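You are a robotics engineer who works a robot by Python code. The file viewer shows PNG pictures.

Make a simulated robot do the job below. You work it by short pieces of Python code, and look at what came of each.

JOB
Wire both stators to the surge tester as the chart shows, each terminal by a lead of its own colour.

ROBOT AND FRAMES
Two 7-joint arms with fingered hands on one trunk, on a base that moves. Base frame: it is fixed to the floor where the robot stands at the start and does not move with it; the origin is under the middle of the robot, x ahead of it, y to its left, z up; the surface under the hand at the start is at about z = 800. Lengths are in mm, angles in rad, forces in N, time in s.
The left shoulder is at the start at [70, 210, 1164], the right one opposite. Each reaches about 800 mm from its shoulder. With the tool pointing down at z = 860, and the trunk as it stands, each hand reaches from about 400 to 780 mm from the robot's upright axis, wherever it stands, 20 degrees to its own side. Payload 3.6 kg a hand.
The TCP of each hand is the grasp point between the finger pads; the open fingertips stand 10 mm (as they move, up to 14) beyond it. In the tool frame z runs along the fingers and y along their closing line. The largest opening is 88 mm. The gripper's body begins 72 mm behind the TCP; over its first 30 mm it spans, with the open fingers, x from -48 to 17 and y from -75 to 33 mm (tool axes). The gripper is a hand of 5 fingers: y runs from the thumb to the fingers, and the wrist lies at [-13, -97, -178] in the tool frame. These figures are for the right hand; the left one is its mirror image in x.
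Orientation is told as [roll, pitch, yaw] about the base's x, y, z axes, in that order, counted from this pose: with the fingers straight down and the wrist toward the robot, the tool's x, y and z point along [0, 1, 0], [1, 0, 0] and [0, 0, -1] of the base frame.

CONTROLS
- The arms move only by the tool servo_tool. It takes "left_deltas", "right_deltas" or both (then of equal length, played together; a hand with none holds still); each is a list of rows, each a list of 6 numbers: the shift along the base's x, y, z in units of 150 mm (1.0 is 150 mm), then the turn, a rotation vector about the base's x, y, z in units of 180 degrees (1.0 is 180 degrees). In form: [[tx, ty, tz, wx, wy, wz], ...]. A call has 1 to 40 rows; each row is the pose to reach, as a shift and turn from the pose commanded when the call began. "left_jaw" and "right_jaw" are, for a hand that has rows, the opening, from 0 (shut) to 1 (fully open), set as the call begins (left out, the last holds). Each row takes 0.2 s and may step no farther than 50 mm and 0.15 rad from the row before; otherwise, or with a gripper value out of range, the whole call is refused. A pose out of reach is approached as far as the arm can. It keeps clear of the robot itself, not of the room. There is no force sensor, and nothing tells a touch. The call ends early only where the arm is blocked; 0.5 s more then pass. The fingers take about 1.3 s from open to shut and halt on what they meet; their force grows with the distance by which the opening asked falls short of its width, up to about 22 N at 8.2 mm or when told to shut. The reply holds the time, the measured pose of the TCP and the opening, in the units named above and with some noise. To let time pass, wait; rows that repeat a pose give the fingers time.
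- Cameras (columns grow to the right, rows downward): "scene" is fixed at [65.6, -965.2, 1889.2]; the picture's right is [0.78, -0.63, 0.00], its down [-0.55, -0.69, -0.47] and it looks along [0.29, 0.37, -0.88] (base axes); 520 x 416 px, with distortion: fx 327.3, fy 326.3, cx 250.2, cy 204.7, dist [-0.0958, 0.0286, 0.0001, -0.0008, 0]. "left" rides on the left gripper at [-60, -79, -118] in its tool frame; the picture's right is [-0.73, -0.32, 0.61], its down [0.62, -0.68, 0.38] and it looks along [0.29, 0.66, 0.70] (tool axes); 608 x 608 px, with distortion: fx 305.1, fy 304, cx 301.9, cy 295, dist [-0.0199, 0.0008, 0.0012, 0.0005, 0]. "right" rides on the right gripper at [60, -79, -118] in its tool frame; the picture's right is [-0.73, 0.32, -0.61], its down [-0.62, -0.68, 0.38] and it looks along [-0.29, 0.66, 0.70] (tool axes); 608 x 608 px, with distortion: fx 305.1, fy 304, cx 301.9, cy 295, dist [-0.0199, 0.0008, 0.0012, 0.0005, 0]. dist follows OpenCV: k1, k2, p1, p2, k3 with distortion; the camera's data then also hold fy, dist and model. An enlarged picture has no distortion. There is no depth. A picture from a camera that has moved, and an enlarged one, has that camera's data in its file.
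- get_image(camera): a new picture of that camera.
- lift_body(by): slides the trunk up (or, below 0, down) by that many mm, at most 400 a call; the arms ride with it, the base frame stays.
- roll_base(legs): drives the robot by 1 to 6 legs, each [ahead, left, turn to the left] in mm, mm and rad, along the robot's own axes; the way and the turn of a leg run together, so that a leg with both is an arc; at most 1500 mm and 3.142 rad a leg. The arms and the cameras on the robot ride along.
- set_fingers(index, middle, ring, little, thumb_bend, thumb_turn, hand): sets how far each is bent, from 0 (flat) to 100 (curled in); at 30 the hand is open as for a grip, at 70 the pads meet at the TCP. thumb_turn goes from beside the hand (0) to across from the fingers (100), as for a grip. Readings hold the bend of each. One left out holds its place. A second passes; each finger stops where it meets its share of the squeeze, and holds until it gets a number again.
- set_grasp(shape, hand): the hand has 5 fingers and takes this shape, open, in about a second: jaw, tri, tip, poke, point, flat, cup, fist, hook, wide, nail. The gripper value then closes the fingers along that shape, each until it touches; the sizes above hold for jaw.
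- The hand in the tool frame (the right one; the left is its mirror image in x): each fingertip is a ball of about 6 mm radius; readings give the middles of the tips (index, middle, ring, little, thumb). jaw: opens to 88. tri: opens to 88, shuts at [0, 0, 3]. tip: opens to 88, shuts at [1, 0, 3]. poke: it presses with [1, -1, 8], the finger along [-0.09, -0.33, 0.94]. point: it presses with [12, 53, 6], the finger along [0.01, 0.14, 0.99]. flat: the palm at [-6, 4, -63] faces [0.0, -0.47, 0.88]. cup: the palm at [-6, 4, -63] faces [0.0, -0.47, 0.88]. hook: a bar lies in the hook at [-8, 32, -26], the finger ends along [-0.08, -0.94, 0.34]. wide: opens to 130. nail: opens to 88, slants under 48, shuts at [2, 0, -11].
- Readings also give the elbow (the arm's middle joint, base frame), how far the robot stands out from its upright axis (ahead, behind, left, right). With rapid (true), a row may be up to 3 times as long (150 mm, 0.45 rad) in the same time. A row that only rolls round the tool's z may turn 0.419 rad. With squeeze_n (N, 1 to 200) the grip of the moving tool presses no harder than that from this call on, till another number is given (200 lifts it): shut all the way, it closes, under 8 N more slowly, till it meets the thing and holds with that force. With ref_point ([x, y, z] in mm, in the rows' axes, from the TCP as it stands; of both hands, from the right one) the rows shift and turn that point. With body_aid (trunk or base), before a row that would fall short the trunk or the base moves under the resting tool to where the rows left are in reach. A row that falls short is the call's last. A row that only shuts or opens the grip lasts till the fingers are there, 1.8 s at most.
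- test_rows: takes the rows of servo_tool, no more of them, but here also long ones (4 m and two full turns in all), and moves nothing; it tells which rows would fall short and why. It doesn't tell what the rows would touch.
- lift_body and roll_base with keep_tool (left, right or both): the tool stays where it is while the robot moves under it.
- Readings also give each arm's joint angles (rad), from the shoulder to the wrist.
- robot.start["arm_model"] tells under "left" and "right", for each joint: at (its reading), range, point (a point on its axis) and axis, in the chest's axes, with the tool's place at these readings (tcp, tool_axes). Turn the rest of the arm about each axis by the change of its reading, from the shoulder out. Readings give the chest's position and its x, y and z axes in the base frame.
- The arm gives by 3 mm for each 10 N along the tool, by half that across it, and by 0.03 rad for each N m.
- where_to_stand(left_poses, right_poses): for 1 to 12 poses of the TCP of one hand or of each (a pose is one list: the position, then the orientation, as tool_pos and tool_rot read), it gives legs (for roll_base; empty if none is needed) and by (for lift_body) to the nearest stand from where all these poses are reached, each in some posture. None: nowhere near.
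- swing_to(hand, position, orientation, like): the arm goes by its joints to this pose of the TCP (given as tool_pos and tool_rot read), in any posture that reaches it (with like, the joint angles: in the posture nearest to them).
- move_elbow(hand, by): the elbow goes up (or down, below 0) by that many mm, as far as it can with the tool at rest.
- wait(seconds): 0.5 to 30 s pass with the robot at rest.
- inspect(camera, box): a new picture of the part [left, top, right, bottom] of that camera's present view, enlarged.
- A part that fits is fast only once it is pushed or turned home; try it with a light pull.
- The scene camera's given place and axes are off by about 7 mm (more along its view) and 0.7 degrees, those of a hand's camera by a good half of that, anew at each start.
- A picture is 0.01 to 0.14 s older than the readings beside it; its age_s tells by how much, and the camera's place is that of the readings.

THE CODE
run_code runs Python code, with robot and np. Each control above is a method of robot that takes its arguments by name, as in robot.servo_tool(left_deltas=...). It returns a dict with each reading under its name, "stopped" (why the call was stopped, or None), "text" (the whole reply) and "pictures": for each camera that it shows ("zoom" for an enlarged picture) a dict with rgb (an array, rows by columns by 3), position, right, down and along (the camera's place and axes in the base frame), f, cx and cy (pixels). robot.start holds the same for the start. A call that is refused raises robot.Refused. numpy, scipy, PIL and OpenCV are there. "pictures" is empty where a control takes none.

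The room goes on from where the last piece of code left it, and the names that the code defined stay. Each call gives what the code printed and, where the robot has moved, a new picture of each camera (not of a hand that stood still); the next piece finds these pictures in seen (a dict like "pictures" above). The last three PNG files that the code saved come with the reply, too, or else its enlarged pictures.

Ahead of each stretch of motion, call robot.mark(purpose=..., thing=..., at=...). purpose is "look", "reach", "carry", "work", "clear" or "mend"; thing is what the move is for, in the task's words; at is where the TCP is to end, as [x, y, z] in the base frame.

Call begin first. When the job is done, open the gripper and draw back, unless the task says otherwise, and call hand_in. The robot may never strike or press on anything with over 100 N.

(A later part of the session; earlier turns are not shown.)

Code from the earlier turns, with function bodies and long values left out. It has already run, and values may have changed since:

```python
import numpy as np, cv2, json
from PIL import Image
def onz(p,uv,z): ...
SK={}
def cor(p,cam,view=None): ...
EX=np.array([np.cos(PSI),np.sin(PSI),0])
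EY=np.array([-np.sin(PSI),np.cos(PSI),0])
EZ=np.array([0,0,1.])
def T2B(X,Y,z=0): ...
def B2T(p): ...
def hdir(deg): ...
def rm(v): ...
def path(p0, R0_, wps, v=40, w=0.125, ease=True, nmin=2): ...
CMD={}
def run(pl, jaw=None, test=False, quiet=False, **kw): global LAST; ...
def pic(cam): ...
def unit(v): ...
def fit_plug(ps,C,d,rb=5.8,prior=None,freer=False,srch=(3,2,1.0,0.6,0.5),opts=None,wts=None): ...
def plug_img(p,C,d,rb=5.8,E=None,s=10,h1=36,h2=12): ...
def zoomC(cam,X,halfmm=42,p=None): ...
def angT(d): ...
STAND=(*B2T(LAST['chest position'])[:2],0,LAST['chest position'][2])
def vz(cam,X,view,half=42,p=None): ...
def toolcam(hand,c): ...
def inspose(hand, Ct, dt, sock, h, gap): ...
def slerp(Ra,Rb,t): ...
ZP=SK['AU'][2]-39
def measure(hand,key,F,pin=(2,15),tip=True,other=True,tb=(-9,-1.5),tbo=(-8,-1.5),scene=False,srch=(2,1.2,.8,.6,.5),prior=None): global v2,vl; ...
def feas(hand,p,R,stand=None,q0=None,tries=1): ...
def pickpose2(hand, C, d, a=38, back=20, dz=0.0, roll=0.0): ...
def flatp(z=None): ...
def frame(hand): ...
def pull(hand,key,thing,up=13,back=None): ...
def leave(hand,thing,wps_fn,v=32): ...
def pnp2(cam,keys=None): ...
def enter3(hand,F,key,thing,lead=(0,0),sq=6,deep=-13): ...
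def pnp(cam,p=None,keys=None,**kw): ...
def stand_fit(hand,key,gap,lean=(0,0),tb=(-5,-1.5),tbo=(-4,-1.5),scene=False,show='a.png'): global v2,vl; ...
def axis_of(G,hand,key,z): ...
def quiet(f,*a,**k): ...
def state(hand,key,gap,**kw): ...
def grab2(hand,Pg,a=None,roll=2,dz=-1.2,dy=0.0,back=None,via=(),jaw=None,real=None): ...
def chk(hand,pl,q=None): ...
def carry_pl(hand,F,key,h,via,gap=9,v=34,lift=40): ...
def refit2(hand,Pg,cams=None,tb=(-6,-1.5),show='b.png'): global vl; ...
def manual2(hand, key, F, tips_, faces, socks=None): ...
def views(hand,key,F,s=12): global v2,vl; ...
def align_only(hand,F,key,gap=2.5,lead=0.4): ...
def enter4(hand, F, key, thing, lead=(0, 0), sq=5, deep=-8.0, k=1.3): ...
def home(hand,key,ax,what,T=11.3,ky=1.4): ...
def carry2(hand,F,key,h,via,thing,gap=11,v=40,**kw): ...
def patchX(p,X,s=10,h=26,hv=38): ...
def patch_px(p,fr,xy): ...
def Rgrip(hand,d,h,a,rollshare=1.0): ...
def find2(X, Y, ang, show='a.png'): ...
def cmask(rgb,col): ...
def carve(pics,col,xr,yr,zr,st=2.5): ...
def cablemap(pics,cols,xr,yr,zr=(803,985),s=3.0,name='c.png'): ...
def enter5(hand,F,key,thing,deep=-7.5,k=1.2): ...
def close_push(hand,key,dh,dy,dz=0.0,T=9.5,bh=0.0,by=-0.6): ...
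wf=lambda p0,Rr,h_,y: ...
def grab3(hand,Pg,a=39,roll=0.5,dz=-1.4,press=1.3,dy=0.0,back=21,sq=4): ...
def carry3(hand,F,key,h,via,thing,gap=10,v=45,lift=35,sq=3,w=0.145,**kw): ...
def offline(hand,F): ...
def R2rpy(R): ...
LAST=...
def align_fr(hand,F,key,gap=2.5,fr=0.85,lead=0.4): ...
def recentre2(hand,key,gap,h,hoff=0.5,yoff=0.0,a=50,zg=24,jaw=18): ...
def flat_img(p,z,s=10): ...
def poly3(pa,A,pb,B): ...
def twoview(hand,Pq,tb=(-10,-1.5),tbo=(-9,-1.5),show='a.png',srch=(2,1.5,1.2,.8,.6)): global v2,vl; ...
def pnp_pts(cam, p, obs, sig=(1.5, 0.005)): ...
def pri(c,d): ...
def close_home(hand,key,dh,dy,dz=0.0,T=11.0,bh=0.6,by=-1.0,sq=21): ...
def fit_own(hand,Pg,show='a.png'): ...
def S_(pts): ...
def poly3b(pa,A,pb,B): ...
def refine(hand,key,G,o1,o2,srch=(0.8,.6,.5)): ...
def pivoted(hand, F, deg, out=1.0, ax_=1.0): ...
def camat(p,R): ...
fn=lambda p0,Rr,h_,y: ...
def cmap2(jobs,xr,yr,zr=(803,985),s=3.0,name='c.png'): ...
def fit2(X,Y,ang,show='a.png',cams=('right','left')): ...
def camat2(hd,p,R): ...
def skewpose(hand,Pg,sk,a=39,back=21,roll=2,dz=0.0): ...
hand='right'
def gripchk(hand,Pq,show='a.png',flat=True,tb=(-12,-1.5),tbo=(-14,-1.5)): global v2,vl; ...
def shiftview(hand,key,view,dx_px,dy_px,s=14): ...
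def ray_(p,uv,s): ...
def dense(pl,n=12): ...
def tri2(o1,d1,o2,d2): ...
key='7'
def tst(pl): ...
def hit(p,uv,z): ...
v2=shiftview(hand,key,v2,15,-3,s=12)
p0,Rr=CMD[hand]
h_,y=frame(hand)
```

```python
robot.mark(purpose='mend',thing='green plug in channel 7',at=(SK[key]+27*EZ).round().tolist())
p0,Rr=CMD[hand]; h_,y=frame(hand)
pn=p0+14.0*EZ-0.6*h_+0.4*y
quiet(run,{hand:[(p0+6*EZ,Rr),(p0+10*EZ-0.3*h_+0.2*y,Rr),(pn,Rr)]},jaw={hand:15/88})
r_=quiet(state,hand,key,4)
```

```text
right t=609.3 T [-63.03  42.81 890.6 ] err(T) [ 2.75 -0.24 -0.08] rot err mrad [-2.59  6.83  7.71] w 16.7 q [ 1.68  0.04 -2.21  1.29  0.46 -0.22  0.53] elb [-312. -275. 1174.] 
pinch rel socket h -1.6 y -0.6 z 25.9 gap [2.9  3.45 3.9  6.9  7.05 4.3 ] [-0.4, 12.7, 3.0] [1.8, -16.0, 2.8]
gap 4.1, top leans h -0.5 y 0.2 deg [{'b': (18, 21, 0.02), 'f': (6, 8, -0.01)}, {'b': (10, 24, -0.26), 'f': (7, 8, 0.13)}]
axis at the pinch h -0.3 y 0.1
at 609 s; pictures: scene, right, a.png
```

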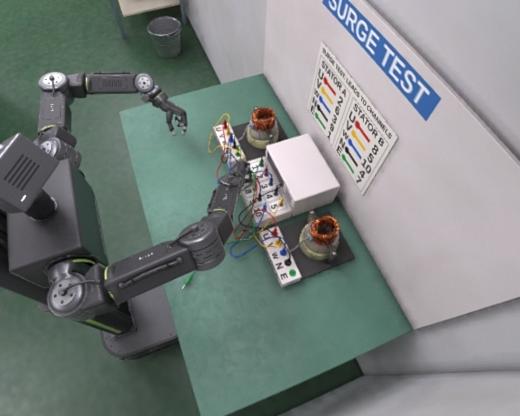

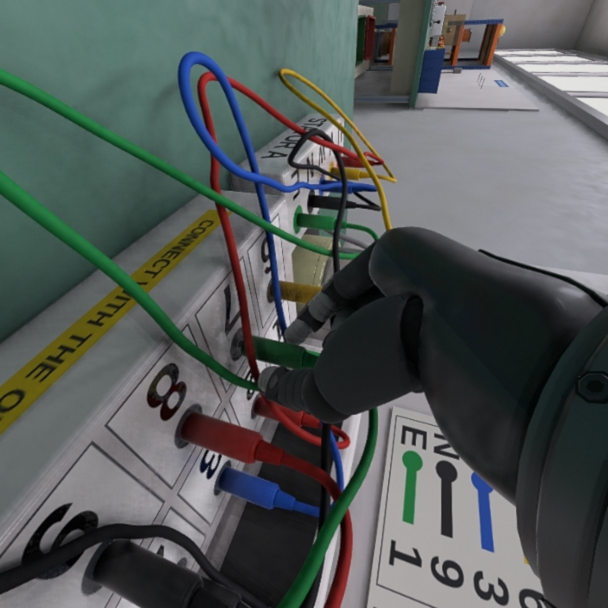

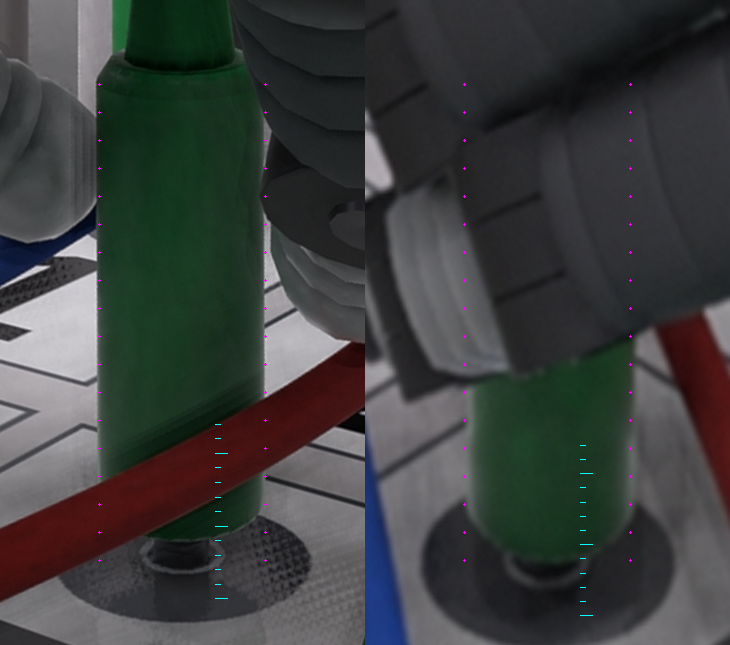

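```python
robot.mark(purpose='work',thing='green plug in channel 7',at=(SK[key]+21*EZ).round().tolist())
r_=close_home(hand,key,1.3,0.2,1.5,T=14.5,bh=0.5,by=-0.9)
```

```text
right t=611.1 T [-63.22  43.06 883.6 ] err(T) [0.73 0.63 5.92] rot err mrad [-0.07 -3.15  6.69] w 5.4 q [ 1.64  0.04 -2.2   1.26  0.44 -0.21  0.52] elb [-312. -276. 1162.] 
pinch rel socket h -1.2 y -0.2 z 20.1 gap [3.05 3.5  3.95 7.15 7.3  7.5 ] [0.5, 8.6, 3.1] [-2.6, -8.1, 2.9]
gap 0.3, top leans h 0.4 y 1.3 deg [{'b': (10, 13, -0.03), 'f': (8, 8, 0.0)}, {'b': (8, 17, -0.21), 'f': (1, 1, 0.15)}]
axis at the pinch h 0.2 y 0.6
at 611 s; pictures: scene, right, a.png
```

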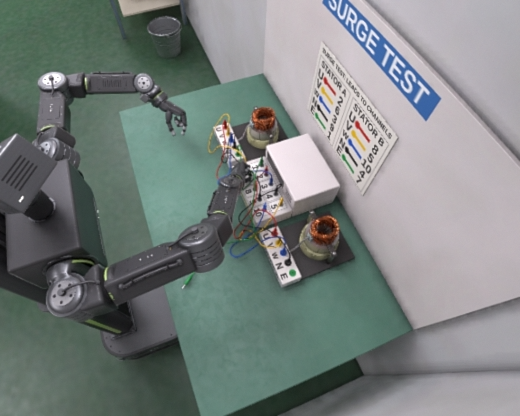

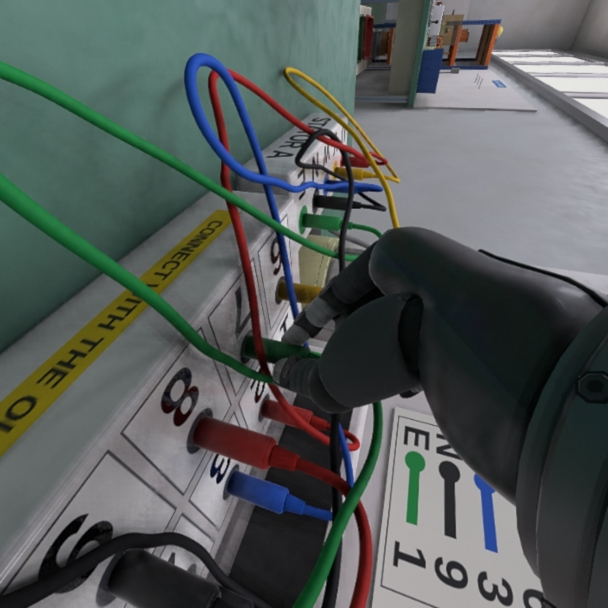

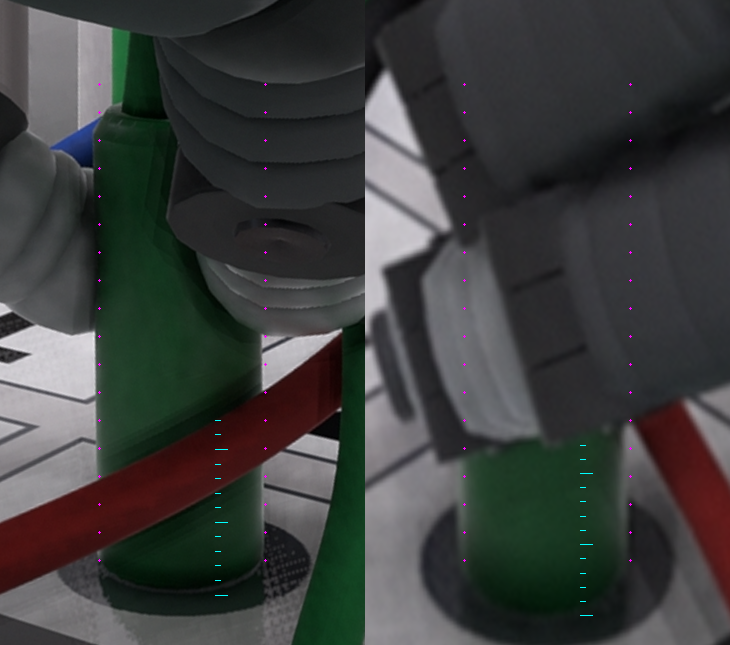

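```python
h_,y=frame(hand)
m=quiet(pull,hand,key,'green plug in channel 7',up=12,back=0.8*y)
z=robot.inspect(camera='scene',box=[160,190,300,320]); Image.fromarray(z['pictures']['zoom']['rgb']).resize((1040,834)).save('a.png'); zsc=cor(z['pictures']['zoom'],'scene')
pl_=pic('left'); Image.fromarray(pl_['rgb']).resize((1000,1000)).save('b.png')
```

```text
right t=612.3 T [-62.8   43.72 887.6 ] err(T) [ 1.19  0.49 -2.08] rot err mrad [-2.84  5.87  6.71] w 3.2 q [ 1.67  0.04 -2.21  1.28  0.47 -0.21  0.52] elb [-313. -274. 1171.] 
pinch rel socket h -0.2 y 0.1 z 23.4 gap [7.65 3.15 3.65 6.9  7.05 7.2 ] [0.7, 8.7, 4.6] [0.8, -9.7, 3.1]
at 612 s; pictures: scene, right, c.png, a.png, b.png
```

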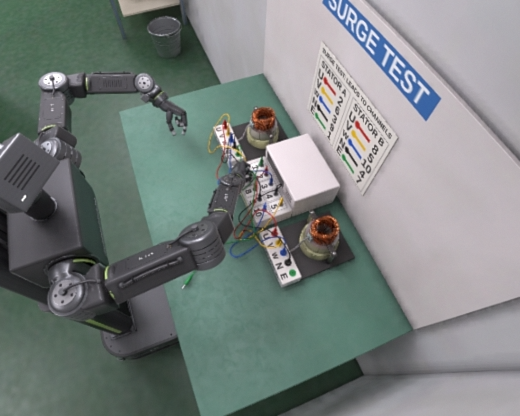

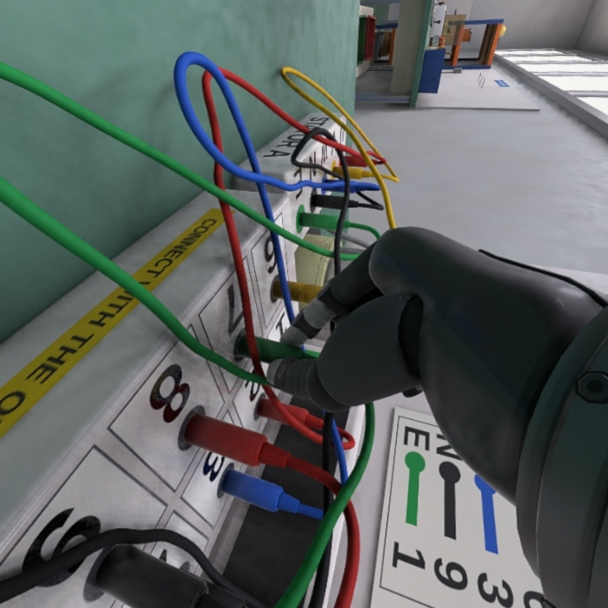

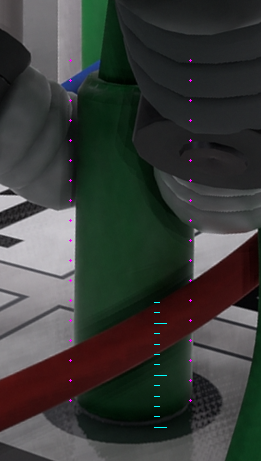

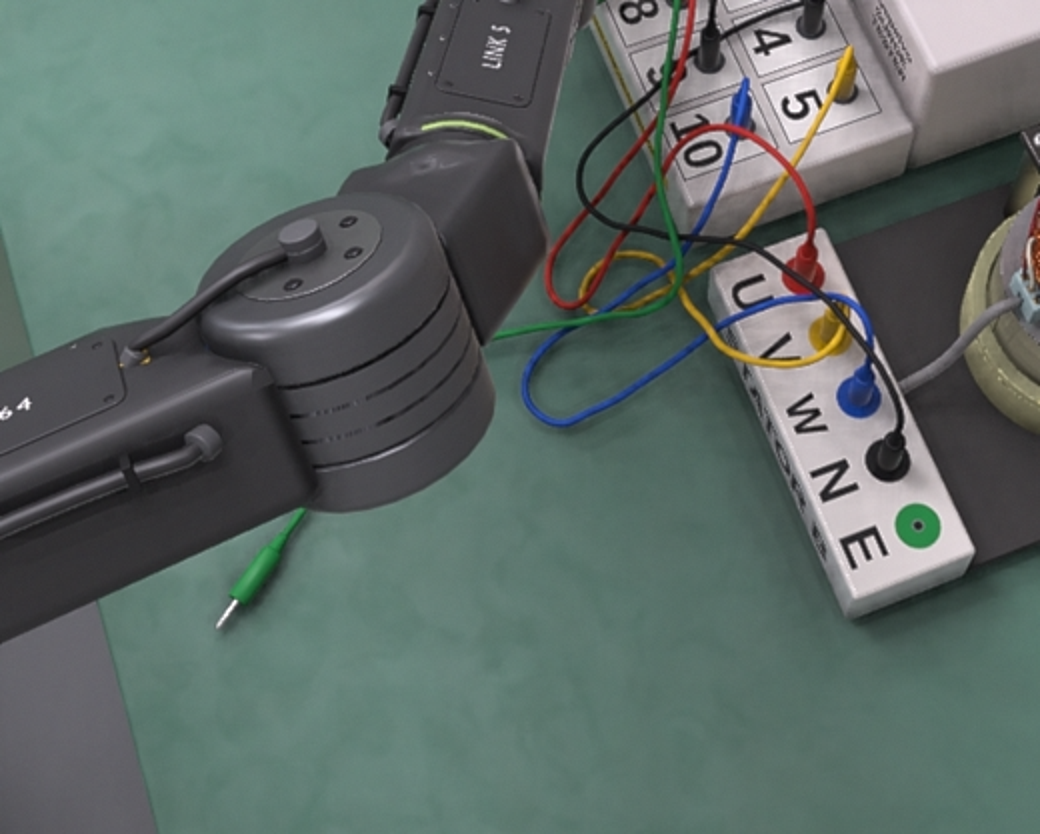

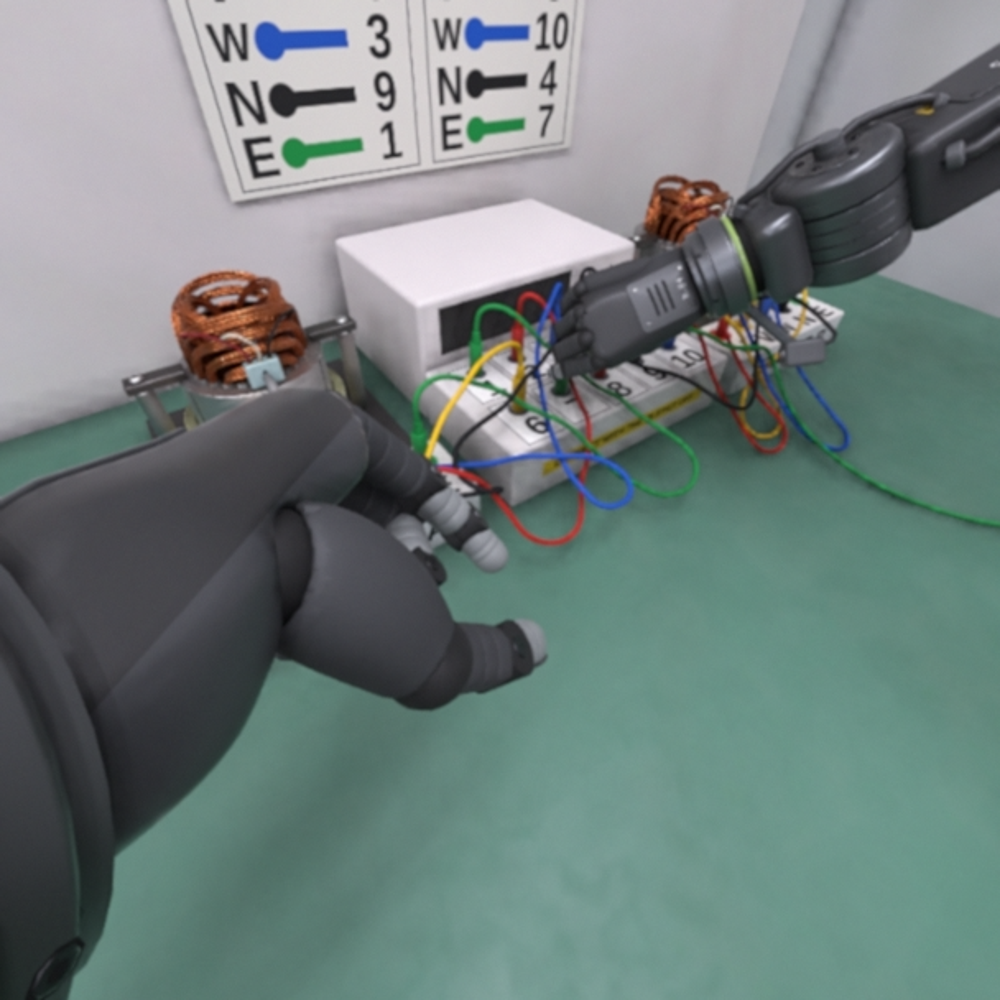

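```python
s=520/1040
A0=onz(zsc,(218*s,628*s),ZP); A1=onz(zsc,(239*s,598*s),ZP); A2=onz(zsc,(273*s,548*s),ZP); print(B2T(A0),B2T(A1),B2T(A2),angT(unit(A0-A2)))
d=unit(A0-A2); ps=[zoomC('scene',A1-10*d)]
G=fit_plug(ps,A1,d,rb=5.9,prior=flatp(),srch=(2,1.5,1.0,.8,.6)); print(B2T(G['C']),round(angT(G['d']),1),G['info'])
Image.fromarray(plug_img(ps[0],G['C'],G['d'],5.9,G['E'][0],h1=75,h2=15)).save('a.png'); Pg=(G['C'],G['d'])
print('STAND',STAND)
for hd in ('right','left'):
    for a in (38,25):
        pG,RG=pickpose2(hd,*Pg,a=a,back=20,roll=2,dz=0)
        r=feas(hd,pG,RG,tries=8); print(hd,a,np.round(r[0],2),'err %.1f margin %.2f'%(r[1],r[2]))
print(LAST['left_joint angles'],LAST['stands out'],LAST['robot x, y, heading'])
```

```text
[-421.18 -245.58  806.93] [-406.43 -234.3   806.93] [-381.88 -214.94  806.93] 217.93820976975644
[-407.29 -234.51  806.93] 216.4 [{'b': (56, 56, -0.01), 'p': (14, 28, -0.2), 'f': (6, 8, -0.09), 't': (0, 3, 0.3)}]
STAND (np.float64(-689.6832226051423), np.float64(-75.13201624838089), 0, 1158.2)
right 38 [ 1.52  0.55 -2.23  1.68 -0.79  1.25  1.9 ] err 0.0 margin 0.17
right 25 [ 1.51  0.7  -2.14  1.86 -0.98  1.12  1.9 ] err 0.0 margin 0.29
left 38 [ 0.78  0.33 -1.43  1.84  1.04 -0.79  0.65] err 0.0 margin 0.63
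left 25 [ 1.12  0.27 -1.78  1.92  0.78 -0.74  1.1 ] err 0.0 margin 0.59
[1.936, 1.62, -2.065, 1.861, 2.313, -0.86, -0.152] [643.0, 267.0, 582.0, 275.0] [-145.7, -383.3, -0.308]
at 612 s; pictures: a.png
```

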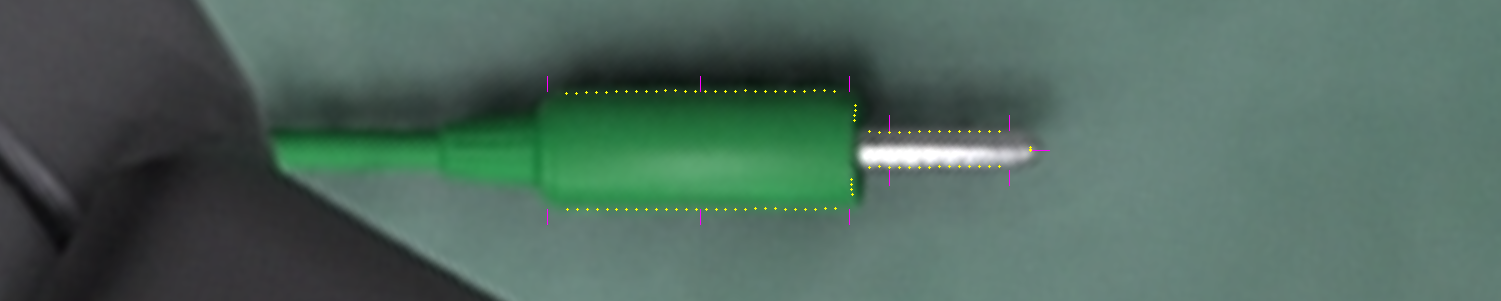

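```python
pG,RG=pickpose2(hand,*Pg,a=38,back=20.5,roll=2,dz=0)
p0,Rr=CMD[hand]; h_,y=frame(hand)
Fn=dict(Ct=np.array([16.0,0.8,15.0]),dt=unit(np.array([0.85,0,0.52])))
pB,RB=inspose(hand,Fn['Ct'],Fn['dt'],SK['BE'],9,8)
def longtest(pl):
    # thin the rows out to 40 at most for the test
    k=int(np.ceil(len(pl)/40)); q=pl[k-1::k]
    if (len(pl))%k: q=q+[pl[-1]]
    return tst(q[-40:])
for nm,w in [('0',0*EX),('+X',EX),('-X',-EX),('+Y',EY),('-Y',-EY),('+Z',EZ),('-Z',-EZ)]:
    wps=[(p0-30*h_+5*EZ,Rr),(p0-85*h_+40*EZ-10*y,slerp(Rr,RG,0.05)),(T2B(-290,-130,930),rm(0.2*w)@slerp(Rr,RG,0.55)),(pG+24*EZ,RG)]
    pl=[(p0,Rr)]+path(p0,Rr,wps,40,0.14)
    pl2=path(pG,RG,[(pG+27*EZ,RG),(T2B(-280,-300,920),slerp(RG,RB,0.55)),(pB+30*EZ-40*EX,RB),(pB,RB)],40,0.14)
    print(nm,len(pl),len(pl2),tst(pl+[(pG,RG)])[:150],'|',longtest(pl+[(pG,RG)]+pl2)[:150])
```

```text
0 16 16 every row is in reach | every row is in reach
+X 17 16 every row is in reach | every row is in reach
-X 16 16 every row is in reach | every row is in reach
+Y 17 16 every row is in reach | every row is in reach
-Y 17 16 every row is in reach | every row is in reach
+Z 16 16 every row is in reach | every row is in reach
-Z 17 16 every row is in reach | every row is in reach
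at 612 s; pictures: scene
```

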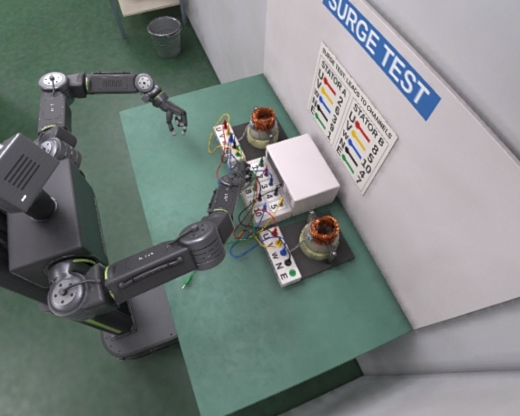

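```python
quiet(leave,hand,'green plug in channel 7',lambda p0,Rr,h_,y:[(p0-85*h_+40*EZ-10*y,slerp(Rr,RG,0.05)),(T2B(-290,-130,930),slerp(Rr,RG,0.55)),(pG+24*EZ,RG)],v=38)
thing='green plug for terminal B-E'
```

```text
16 rows: every row is in reach
right t=617.0 T [-387.13 -223.53  832.  ] err(T) [ 2.4  -2.57 -0.79] rot err mrad [1.71 7.19 0.55] w 17.2 q [ 1.67  0.5  -2.37  1.73 -0.65  1.19  1.84] elb [-343. -414. 1169.] 
at 617 s; pictures: scene, right
```

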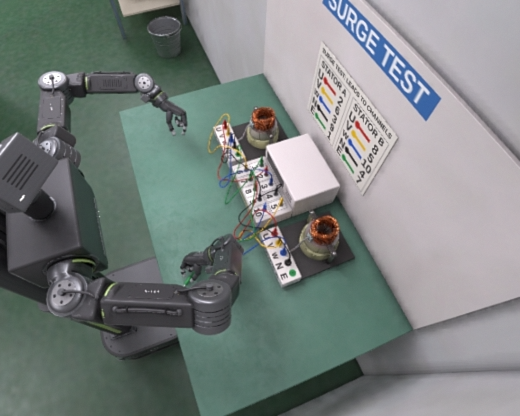

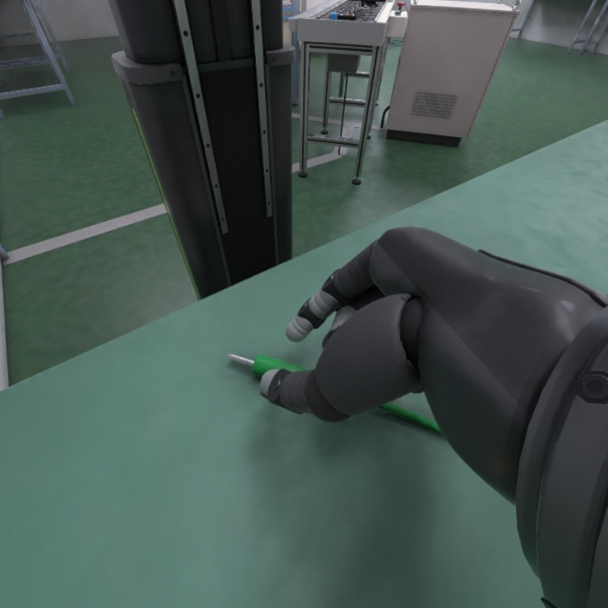

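```python
p=pic(hand); c=cor(p,hand); pt,Rt=toolcam(hand,c); print('tool by camera',B2T(pt),'cmd',B2T(CMD[hand][0]))
ps=[vz(hand,Pg[0]-4*Pg[1],None,40,p=p)]
for pr,nm in ((flatp(),'flat'),(lambda c,dd:np.array([dd[2]/0.005]),'free z')):
    G=fit_plug(ps,*Pg,rb=5.9,opts=[dict(tb=(-6,-1.5),tip=False)],prior=pr,srch=(2.5,1.8,1.2,.8,.6)); print(nm,B2T(G['C']),round(angT(G['d']),1),G['info'],'rel tool',B2T(G['C'])-B2T(pt))
    if nm=='flat': Gf=G
zs=zoomC('scene',Pg[0]-8*Pg[1])
Image.fromarray(np.vstack([plug_img(ps[0],Gf['C'],Gf['d'],5.9,Gf['E'][0],h1=45,h2=18),plug_img(zs,Pg[0],Pg[1],5.9,Gf['E'][0],h1=45,h2=18)])).save('a.png')
```

```text
tool by camera [-385.78 -223.51  833.54] cmd [-389.53 -220.96  832.79]
flat [-403.53 -234.52  806.93] 218.9 [{'b': (9, 9, 0.06), 'p': (12, 27, -0.31), 'f': (8, 8, 0.0)}] rel tool [-17.75 -11.01 -26.61]
free z [-402.75 -234.71  808.7 ] 216.0 [{'b': (9, 10, 0.01), 'p': (12, 28, -0.38), 'f': (6, 8, -0.01)}] rel tool [-16.97 -11.2  -24.84]
at 617 s; pictures: a.png
```

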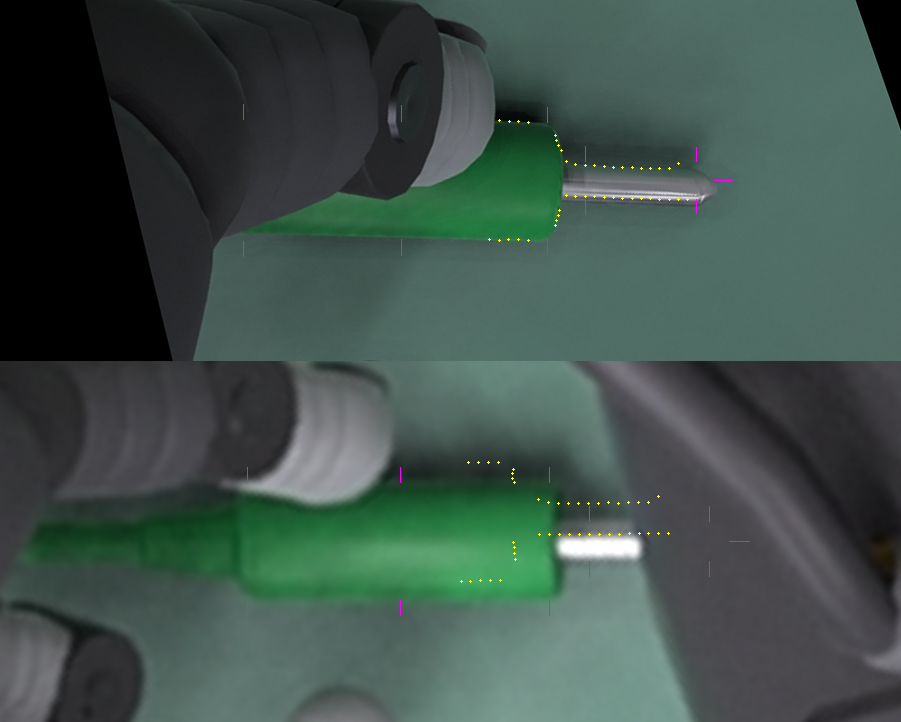

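```python
rel=-17.5*EX-11.1*EY-26.0*EZ
CMD[hand]=(Pg[0]-rel,Rt); print(B2T(CMD[hand][0]))
Pq=(Pg[0].copy(),hdir(216.6))
pG,RG=pickpose2(hand,*Pq,a=38,back=20.5,roll=2.0,dz=-0.5)
p0,Rr=CMD[hand]
robot.mark(purpose='reach',thing=thing,at=pG.round().tolist())
pl=[(p0+(pG-p0)*np.array([min(1,1.5*f),min(1,1.5*f),f]),slerp(Rr,RG,min(1,1.5*f))) for f in (0.45,0.85,1.0)]
quiet(run,{hand:pl},jaw={hand:22/88})
def gchk(Pq,flat=True,show='a.png'):
    p=pic(hand); c=cor(p,hand); pt,Rt=toolcam(hand,c); ps=[vz(hand,Pq[0]-6*Pq[1],None,40,p=p)]
    G=fit_plug(ps,*Pq,rb=5.9,opts=[dict(tb=(-12,-1.5),tip=False,pin=None)],prior=(lambda c,dd:np.array([dd[2]/0.02])),srch=(3.5,2.5,1.5,1.0,.7,.5))
    G.update(Ct=Rt.T@(G['C']-pt),dt=Rt.T@G['d'],pt=pt,Rt=Rt); n=unit(np.cross(EZ,G['d'])); u=np.cross(G['d'],n)
    print(B2T(G['C']),round(angT(G['d']),1),G['info'],'in hand',G['Ct'],G['dt'])
    for i,nm in ((0,'index'),(4,'thumb')):
        t=pt+Rt@np.array(LAST[hand+'_fingertips'][i])-G['C']; print('  ',nm,LAST[hand+'_fingertips'][i],'back %.1f side %.1f above %.1f'%(-t@G['d'],t@n,t@u))
    offline(hand,G); zs=zoomC('scene',Pg[0]-8*Pg[1])
    Image.fromarray(np.vstack([plug_img(ps[0],G['C'],G['d'],5.9,G['E'][0],h1=45,h2=18),plug_img(zs,Pg[0],Pg[1],5.9,G['E'][0],h1=45,h2=18)])).save(show); return G
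G=gchk((Gf['C'],Pq[1]))
```

```text
[-389.79 -223.41  832.93]
right t=618.2 T [-388.26 -219.38  810.2 ] err(T) [1.31 1.52 1.92] rot err mrad [4.09 0.1  4.43] w 22.6 q [ 1.61  0.48 -2.35  1.69 -0.68  1.18  1.82] elb [-341. -411. 1152.] 
[-403.65 -235.96  808.27] 217.0 [{'b': (22, 22, -0.0), 'f': (8, 8, -0.02)}] in hand [16.18 -1.88 15.98] [ 0.79 -0.    0.62]
   index [1.7, 15.4, 3.1] back 19.4 side -17.3 above 0.7
   thumb [-0.1, -16.8, 2.2] back 21.3 side 14.9 above 1.3
  grip 20.5 behind the face, off the line 0.5
at 618 s; pictures: scene, right, a.png
```

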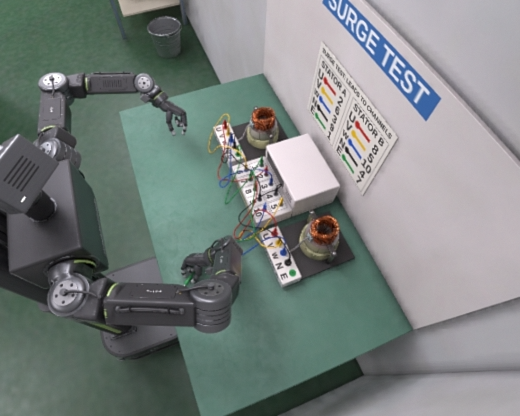

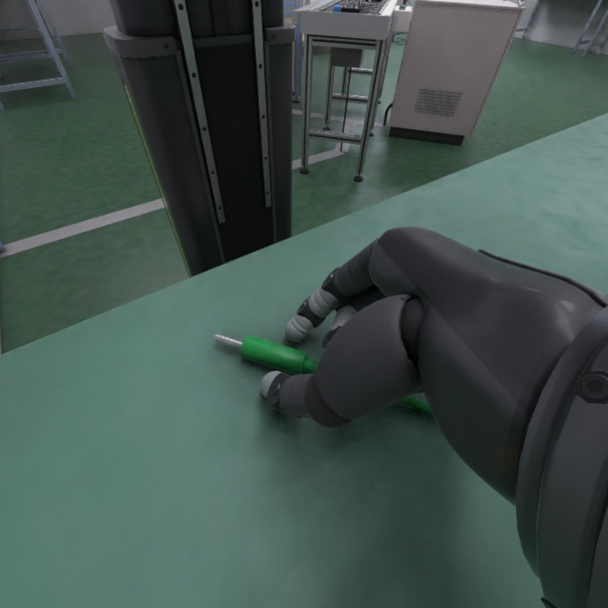

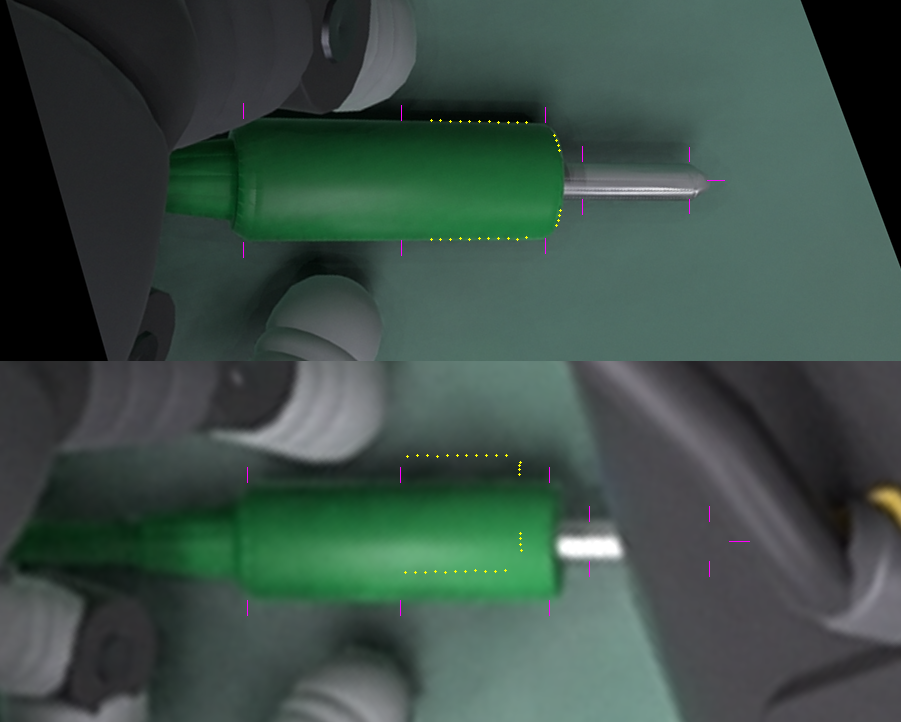

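```python
p0,Rr=CMD[hand]; pc=p0+0.8*EZ+1.0*hdir(306.6)
quiet(run,{hand:[(pc,Rr)]*5},jaw={hand:0},squeeze_n=5)
G=gchk((G['C'],G['d']))
```

```text
right t=619.8 T [-385.23 -220.29  809.4 ] err(T) [3.74 1.41 0.32] rot err mrad [ 1.9  -2.76  3.5 ] w 5.4 q [ 1.62  0.48 -2.35  1.69 -0.68  1.18  1.82] elb [-336. -410. 1150.] 
[-403.77 -235.7   807.93] 216.8 [{'b': (22, 22, -0.0), 'f': (8, 8, -0.03)}] in hand [16.94 -1.48 16.25] [0.79 0.   0.61]
   index [2.2, 9.1, 4.3] back 19.0 side -10.6 above 0.0
   thumb [0.5, -10.8, 2.2] back 21.6 side 9.3 above 1.3
  grip 21.3 behind the face, off the line 0.3
at 620 s; pictures: scene, right, a.png
```

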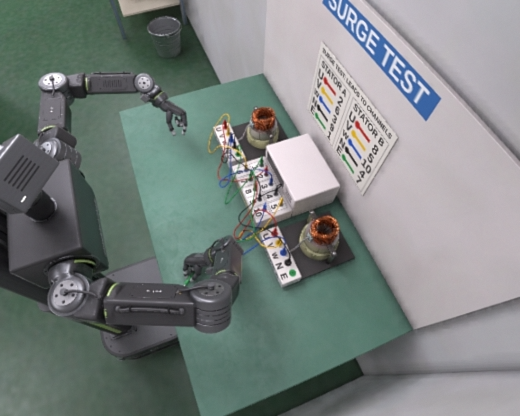

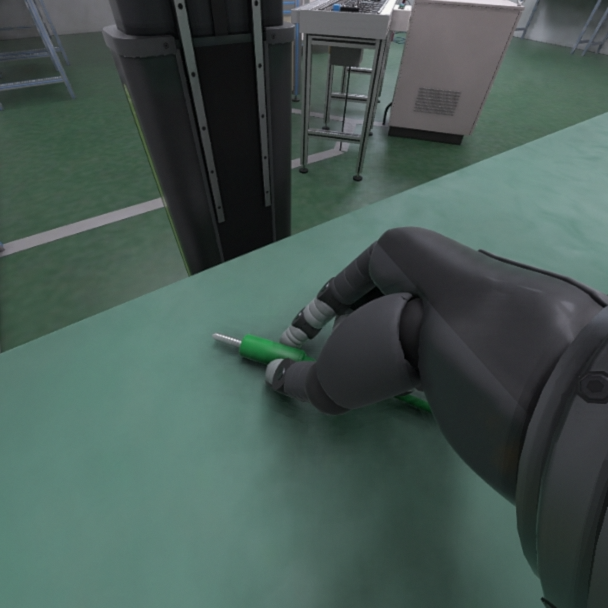

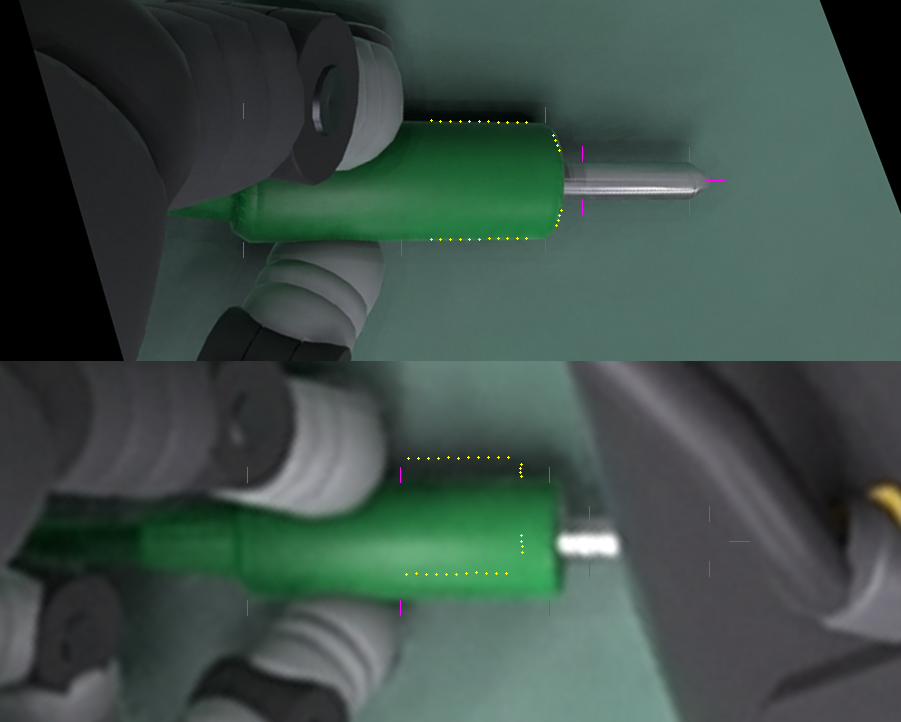

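```python
key='BE'; h=9
p0,Rr=CMD[hand]
robot.mark(purpose='carry',thing=thing,at=pB.round().tolist())
quiet(run,{hand:[(p0+g*EZ,Rr) for g in (4,10,18,27)]})
F=gchk((G['C']+25*EZ,G['d']))
```

```text
right t=621.2 T [-386.2  -219.24  835.8 ] err(T) [ 2.77  2.46 -0.28] rot err mrad [ 1.9  -2.76  5.5 ] w 6.2 q [ 1.68  0.51 -2.34  1.75 -0.66  1.21  1.86] elb [-343. -416. 1165.] 
[-404.7  -236.74  831.88] 217.4 [{'b': (22, 22, -0.0), 'f': (8, 8, -0.0)}] in hand [16.08 -0.8  17.91] [ 0.79 -0.01  0.61]
   index [2.2, 9.1, 4.3] back 19.4 side -9.8 above 1.9
   thumb [0.5, -10.8, 2.2] back 21.9 side 10.1 above 3.2
  grip 21.6 behind the face, off the line 2.1
at 621 s; pictures: scene, right, a.png
```

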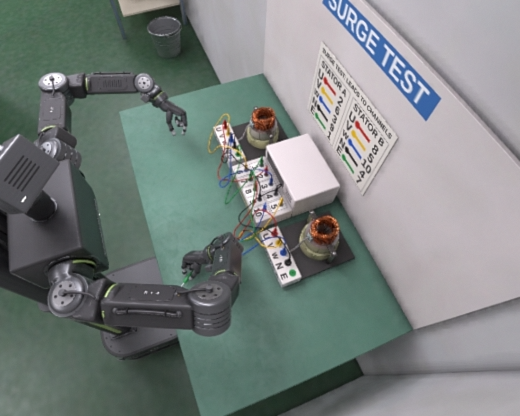

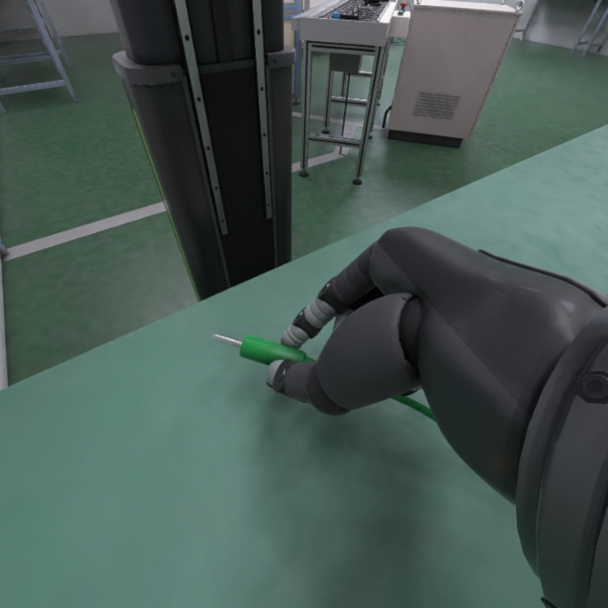

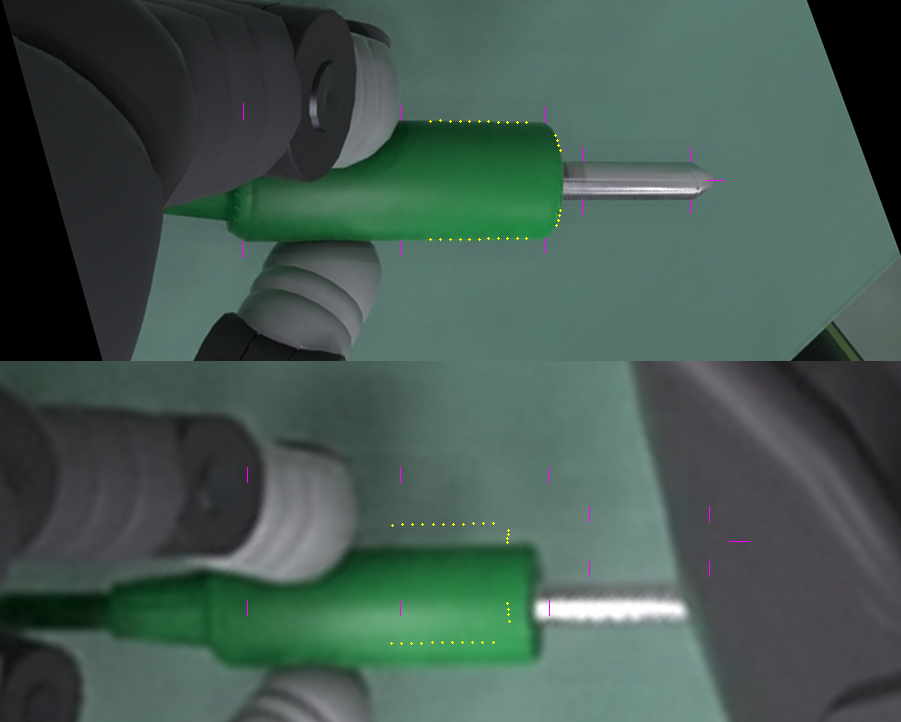

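```python
Fp=pivoted(hand,F,-6,0.6,0.6)
pH,RH=inspose(hand,Fp['Ct'],Fp['dt'],SK[key],h,9)
p0,Rr=CMD[hand]
wps=[(T2B(-320,-280,880),slerp(Rr,RH,0.25)),(T2B(-190,-338,920),slerp(Rr,RH,0.85)),(pH+16*EZ-28*EX,RH),(pH,RH)]
pl=path(p0,Rr,wps,36,0.13)
if run({hand:pl},test=True):
    robot.mark(purpose='carry',thing=thing,at=pH.round().tolist())
    quiet(run,{hand:pl}); print(LAST['right_fingertips'])
    F=quiet(measure,hand,key,Fp,srch=(3.5,2.5,1.8,1.2,.8,.6,.5),tb=(-7,-1.5),tbo=(-6,-1.5)); offline(hand,F)
```

```text
17 rows: every row is in reach
right t=625.2 T [ -65.19 -339.2   893.9 ] err(T) [ 2.88  0.06 -3.07] rot err mrad [-4.93 -5.61 -0.89] w 6.7 q [ 1.23  1.06 -1.6   1.45 -0.42  0.44  0.47] elb [-458. -541. 1099.] 
[[2.2, 9.1, 4.3], [-6.7, -2.9, -46.1], [-20.9, -4.6, -51.5], [-30.9, -5.8, -57.0], [0.2, -9.7, 1.3]]
in hand [16.46 -1.69 17.27] a 36.5 skew -2.1 [{'b': (12, 12, 0.02), 'p': (24, 28, 0.04), 'f': (7, 8, -0.04), 't': (0, 3, 0.8)}, {'b': (9, 10, -0.07), 'p': (13, 27, -0.05), 'f': (4, 6, 0.03), 't': (3, 3, 0.01)}]
TIP-SOCKET X 4.51 Y -1.19 z 7.92 | lean X 5.2 Y -1.5 deg | face gap 25.84
  grip 21.5 behind the face, off the line 1.8
at 625 s; pictures: scene, right, a.png
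```

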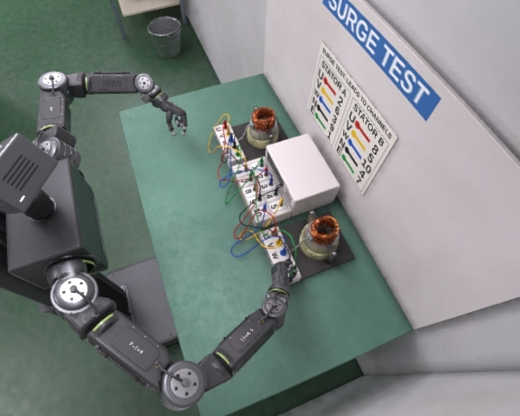

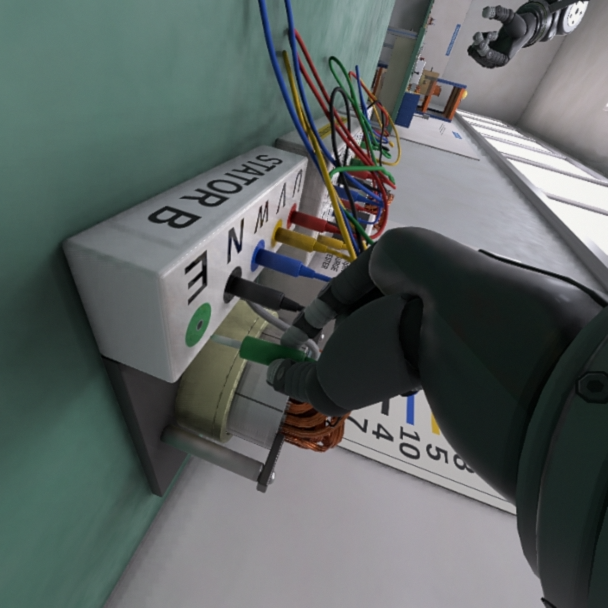

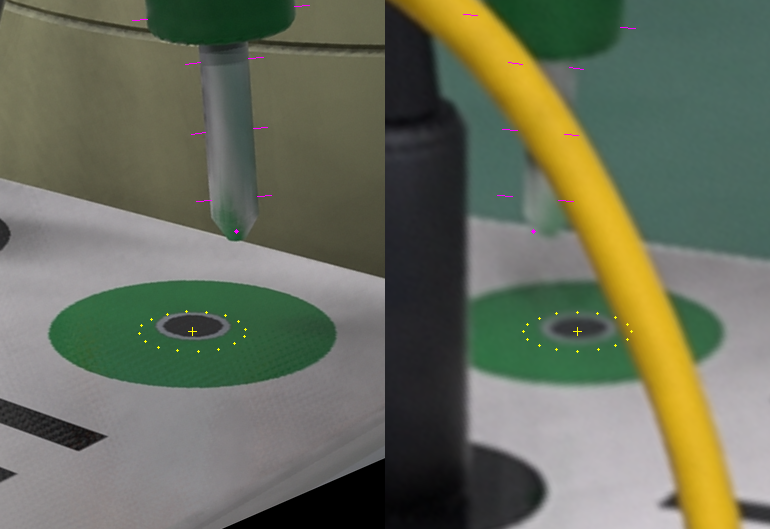

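```python
F=manual2(hand,key,F,[(236,240),(545,237)],[(221,20),(554,38)],socks=[(193,327),(577,328)])
quiet(align_fr,hand,F,key,gap=3.0,fr=0.85,lead=0.3)
G=quiet(views,hand,key,F); Image.open('a.png').resize((1540,1058)).save('b.png')
```

```text
res [0.07 0.07] [0.43 0.43] len 18.5 in hand [17.12 -1.61 17.23] a 34.7 skew -3.4
TIP-SOCKET X 3.60 Y -1.68 z 7.35 | lean X 3.5 Y -3.1 deg
right t=626.1 T [ -66.51 -338.68  892.3 ] err(T) [ 3.25  0.71 -0.67] rot err mrad [-3.61 -4.19  0.05] w 7.0 q [ 1.23  1.05 -1.6   1.42 -0.39  0.49  0.49] elb [-454. -539. 1100.]
at 626 s; pictures: scene, right, a.png, b.png
```

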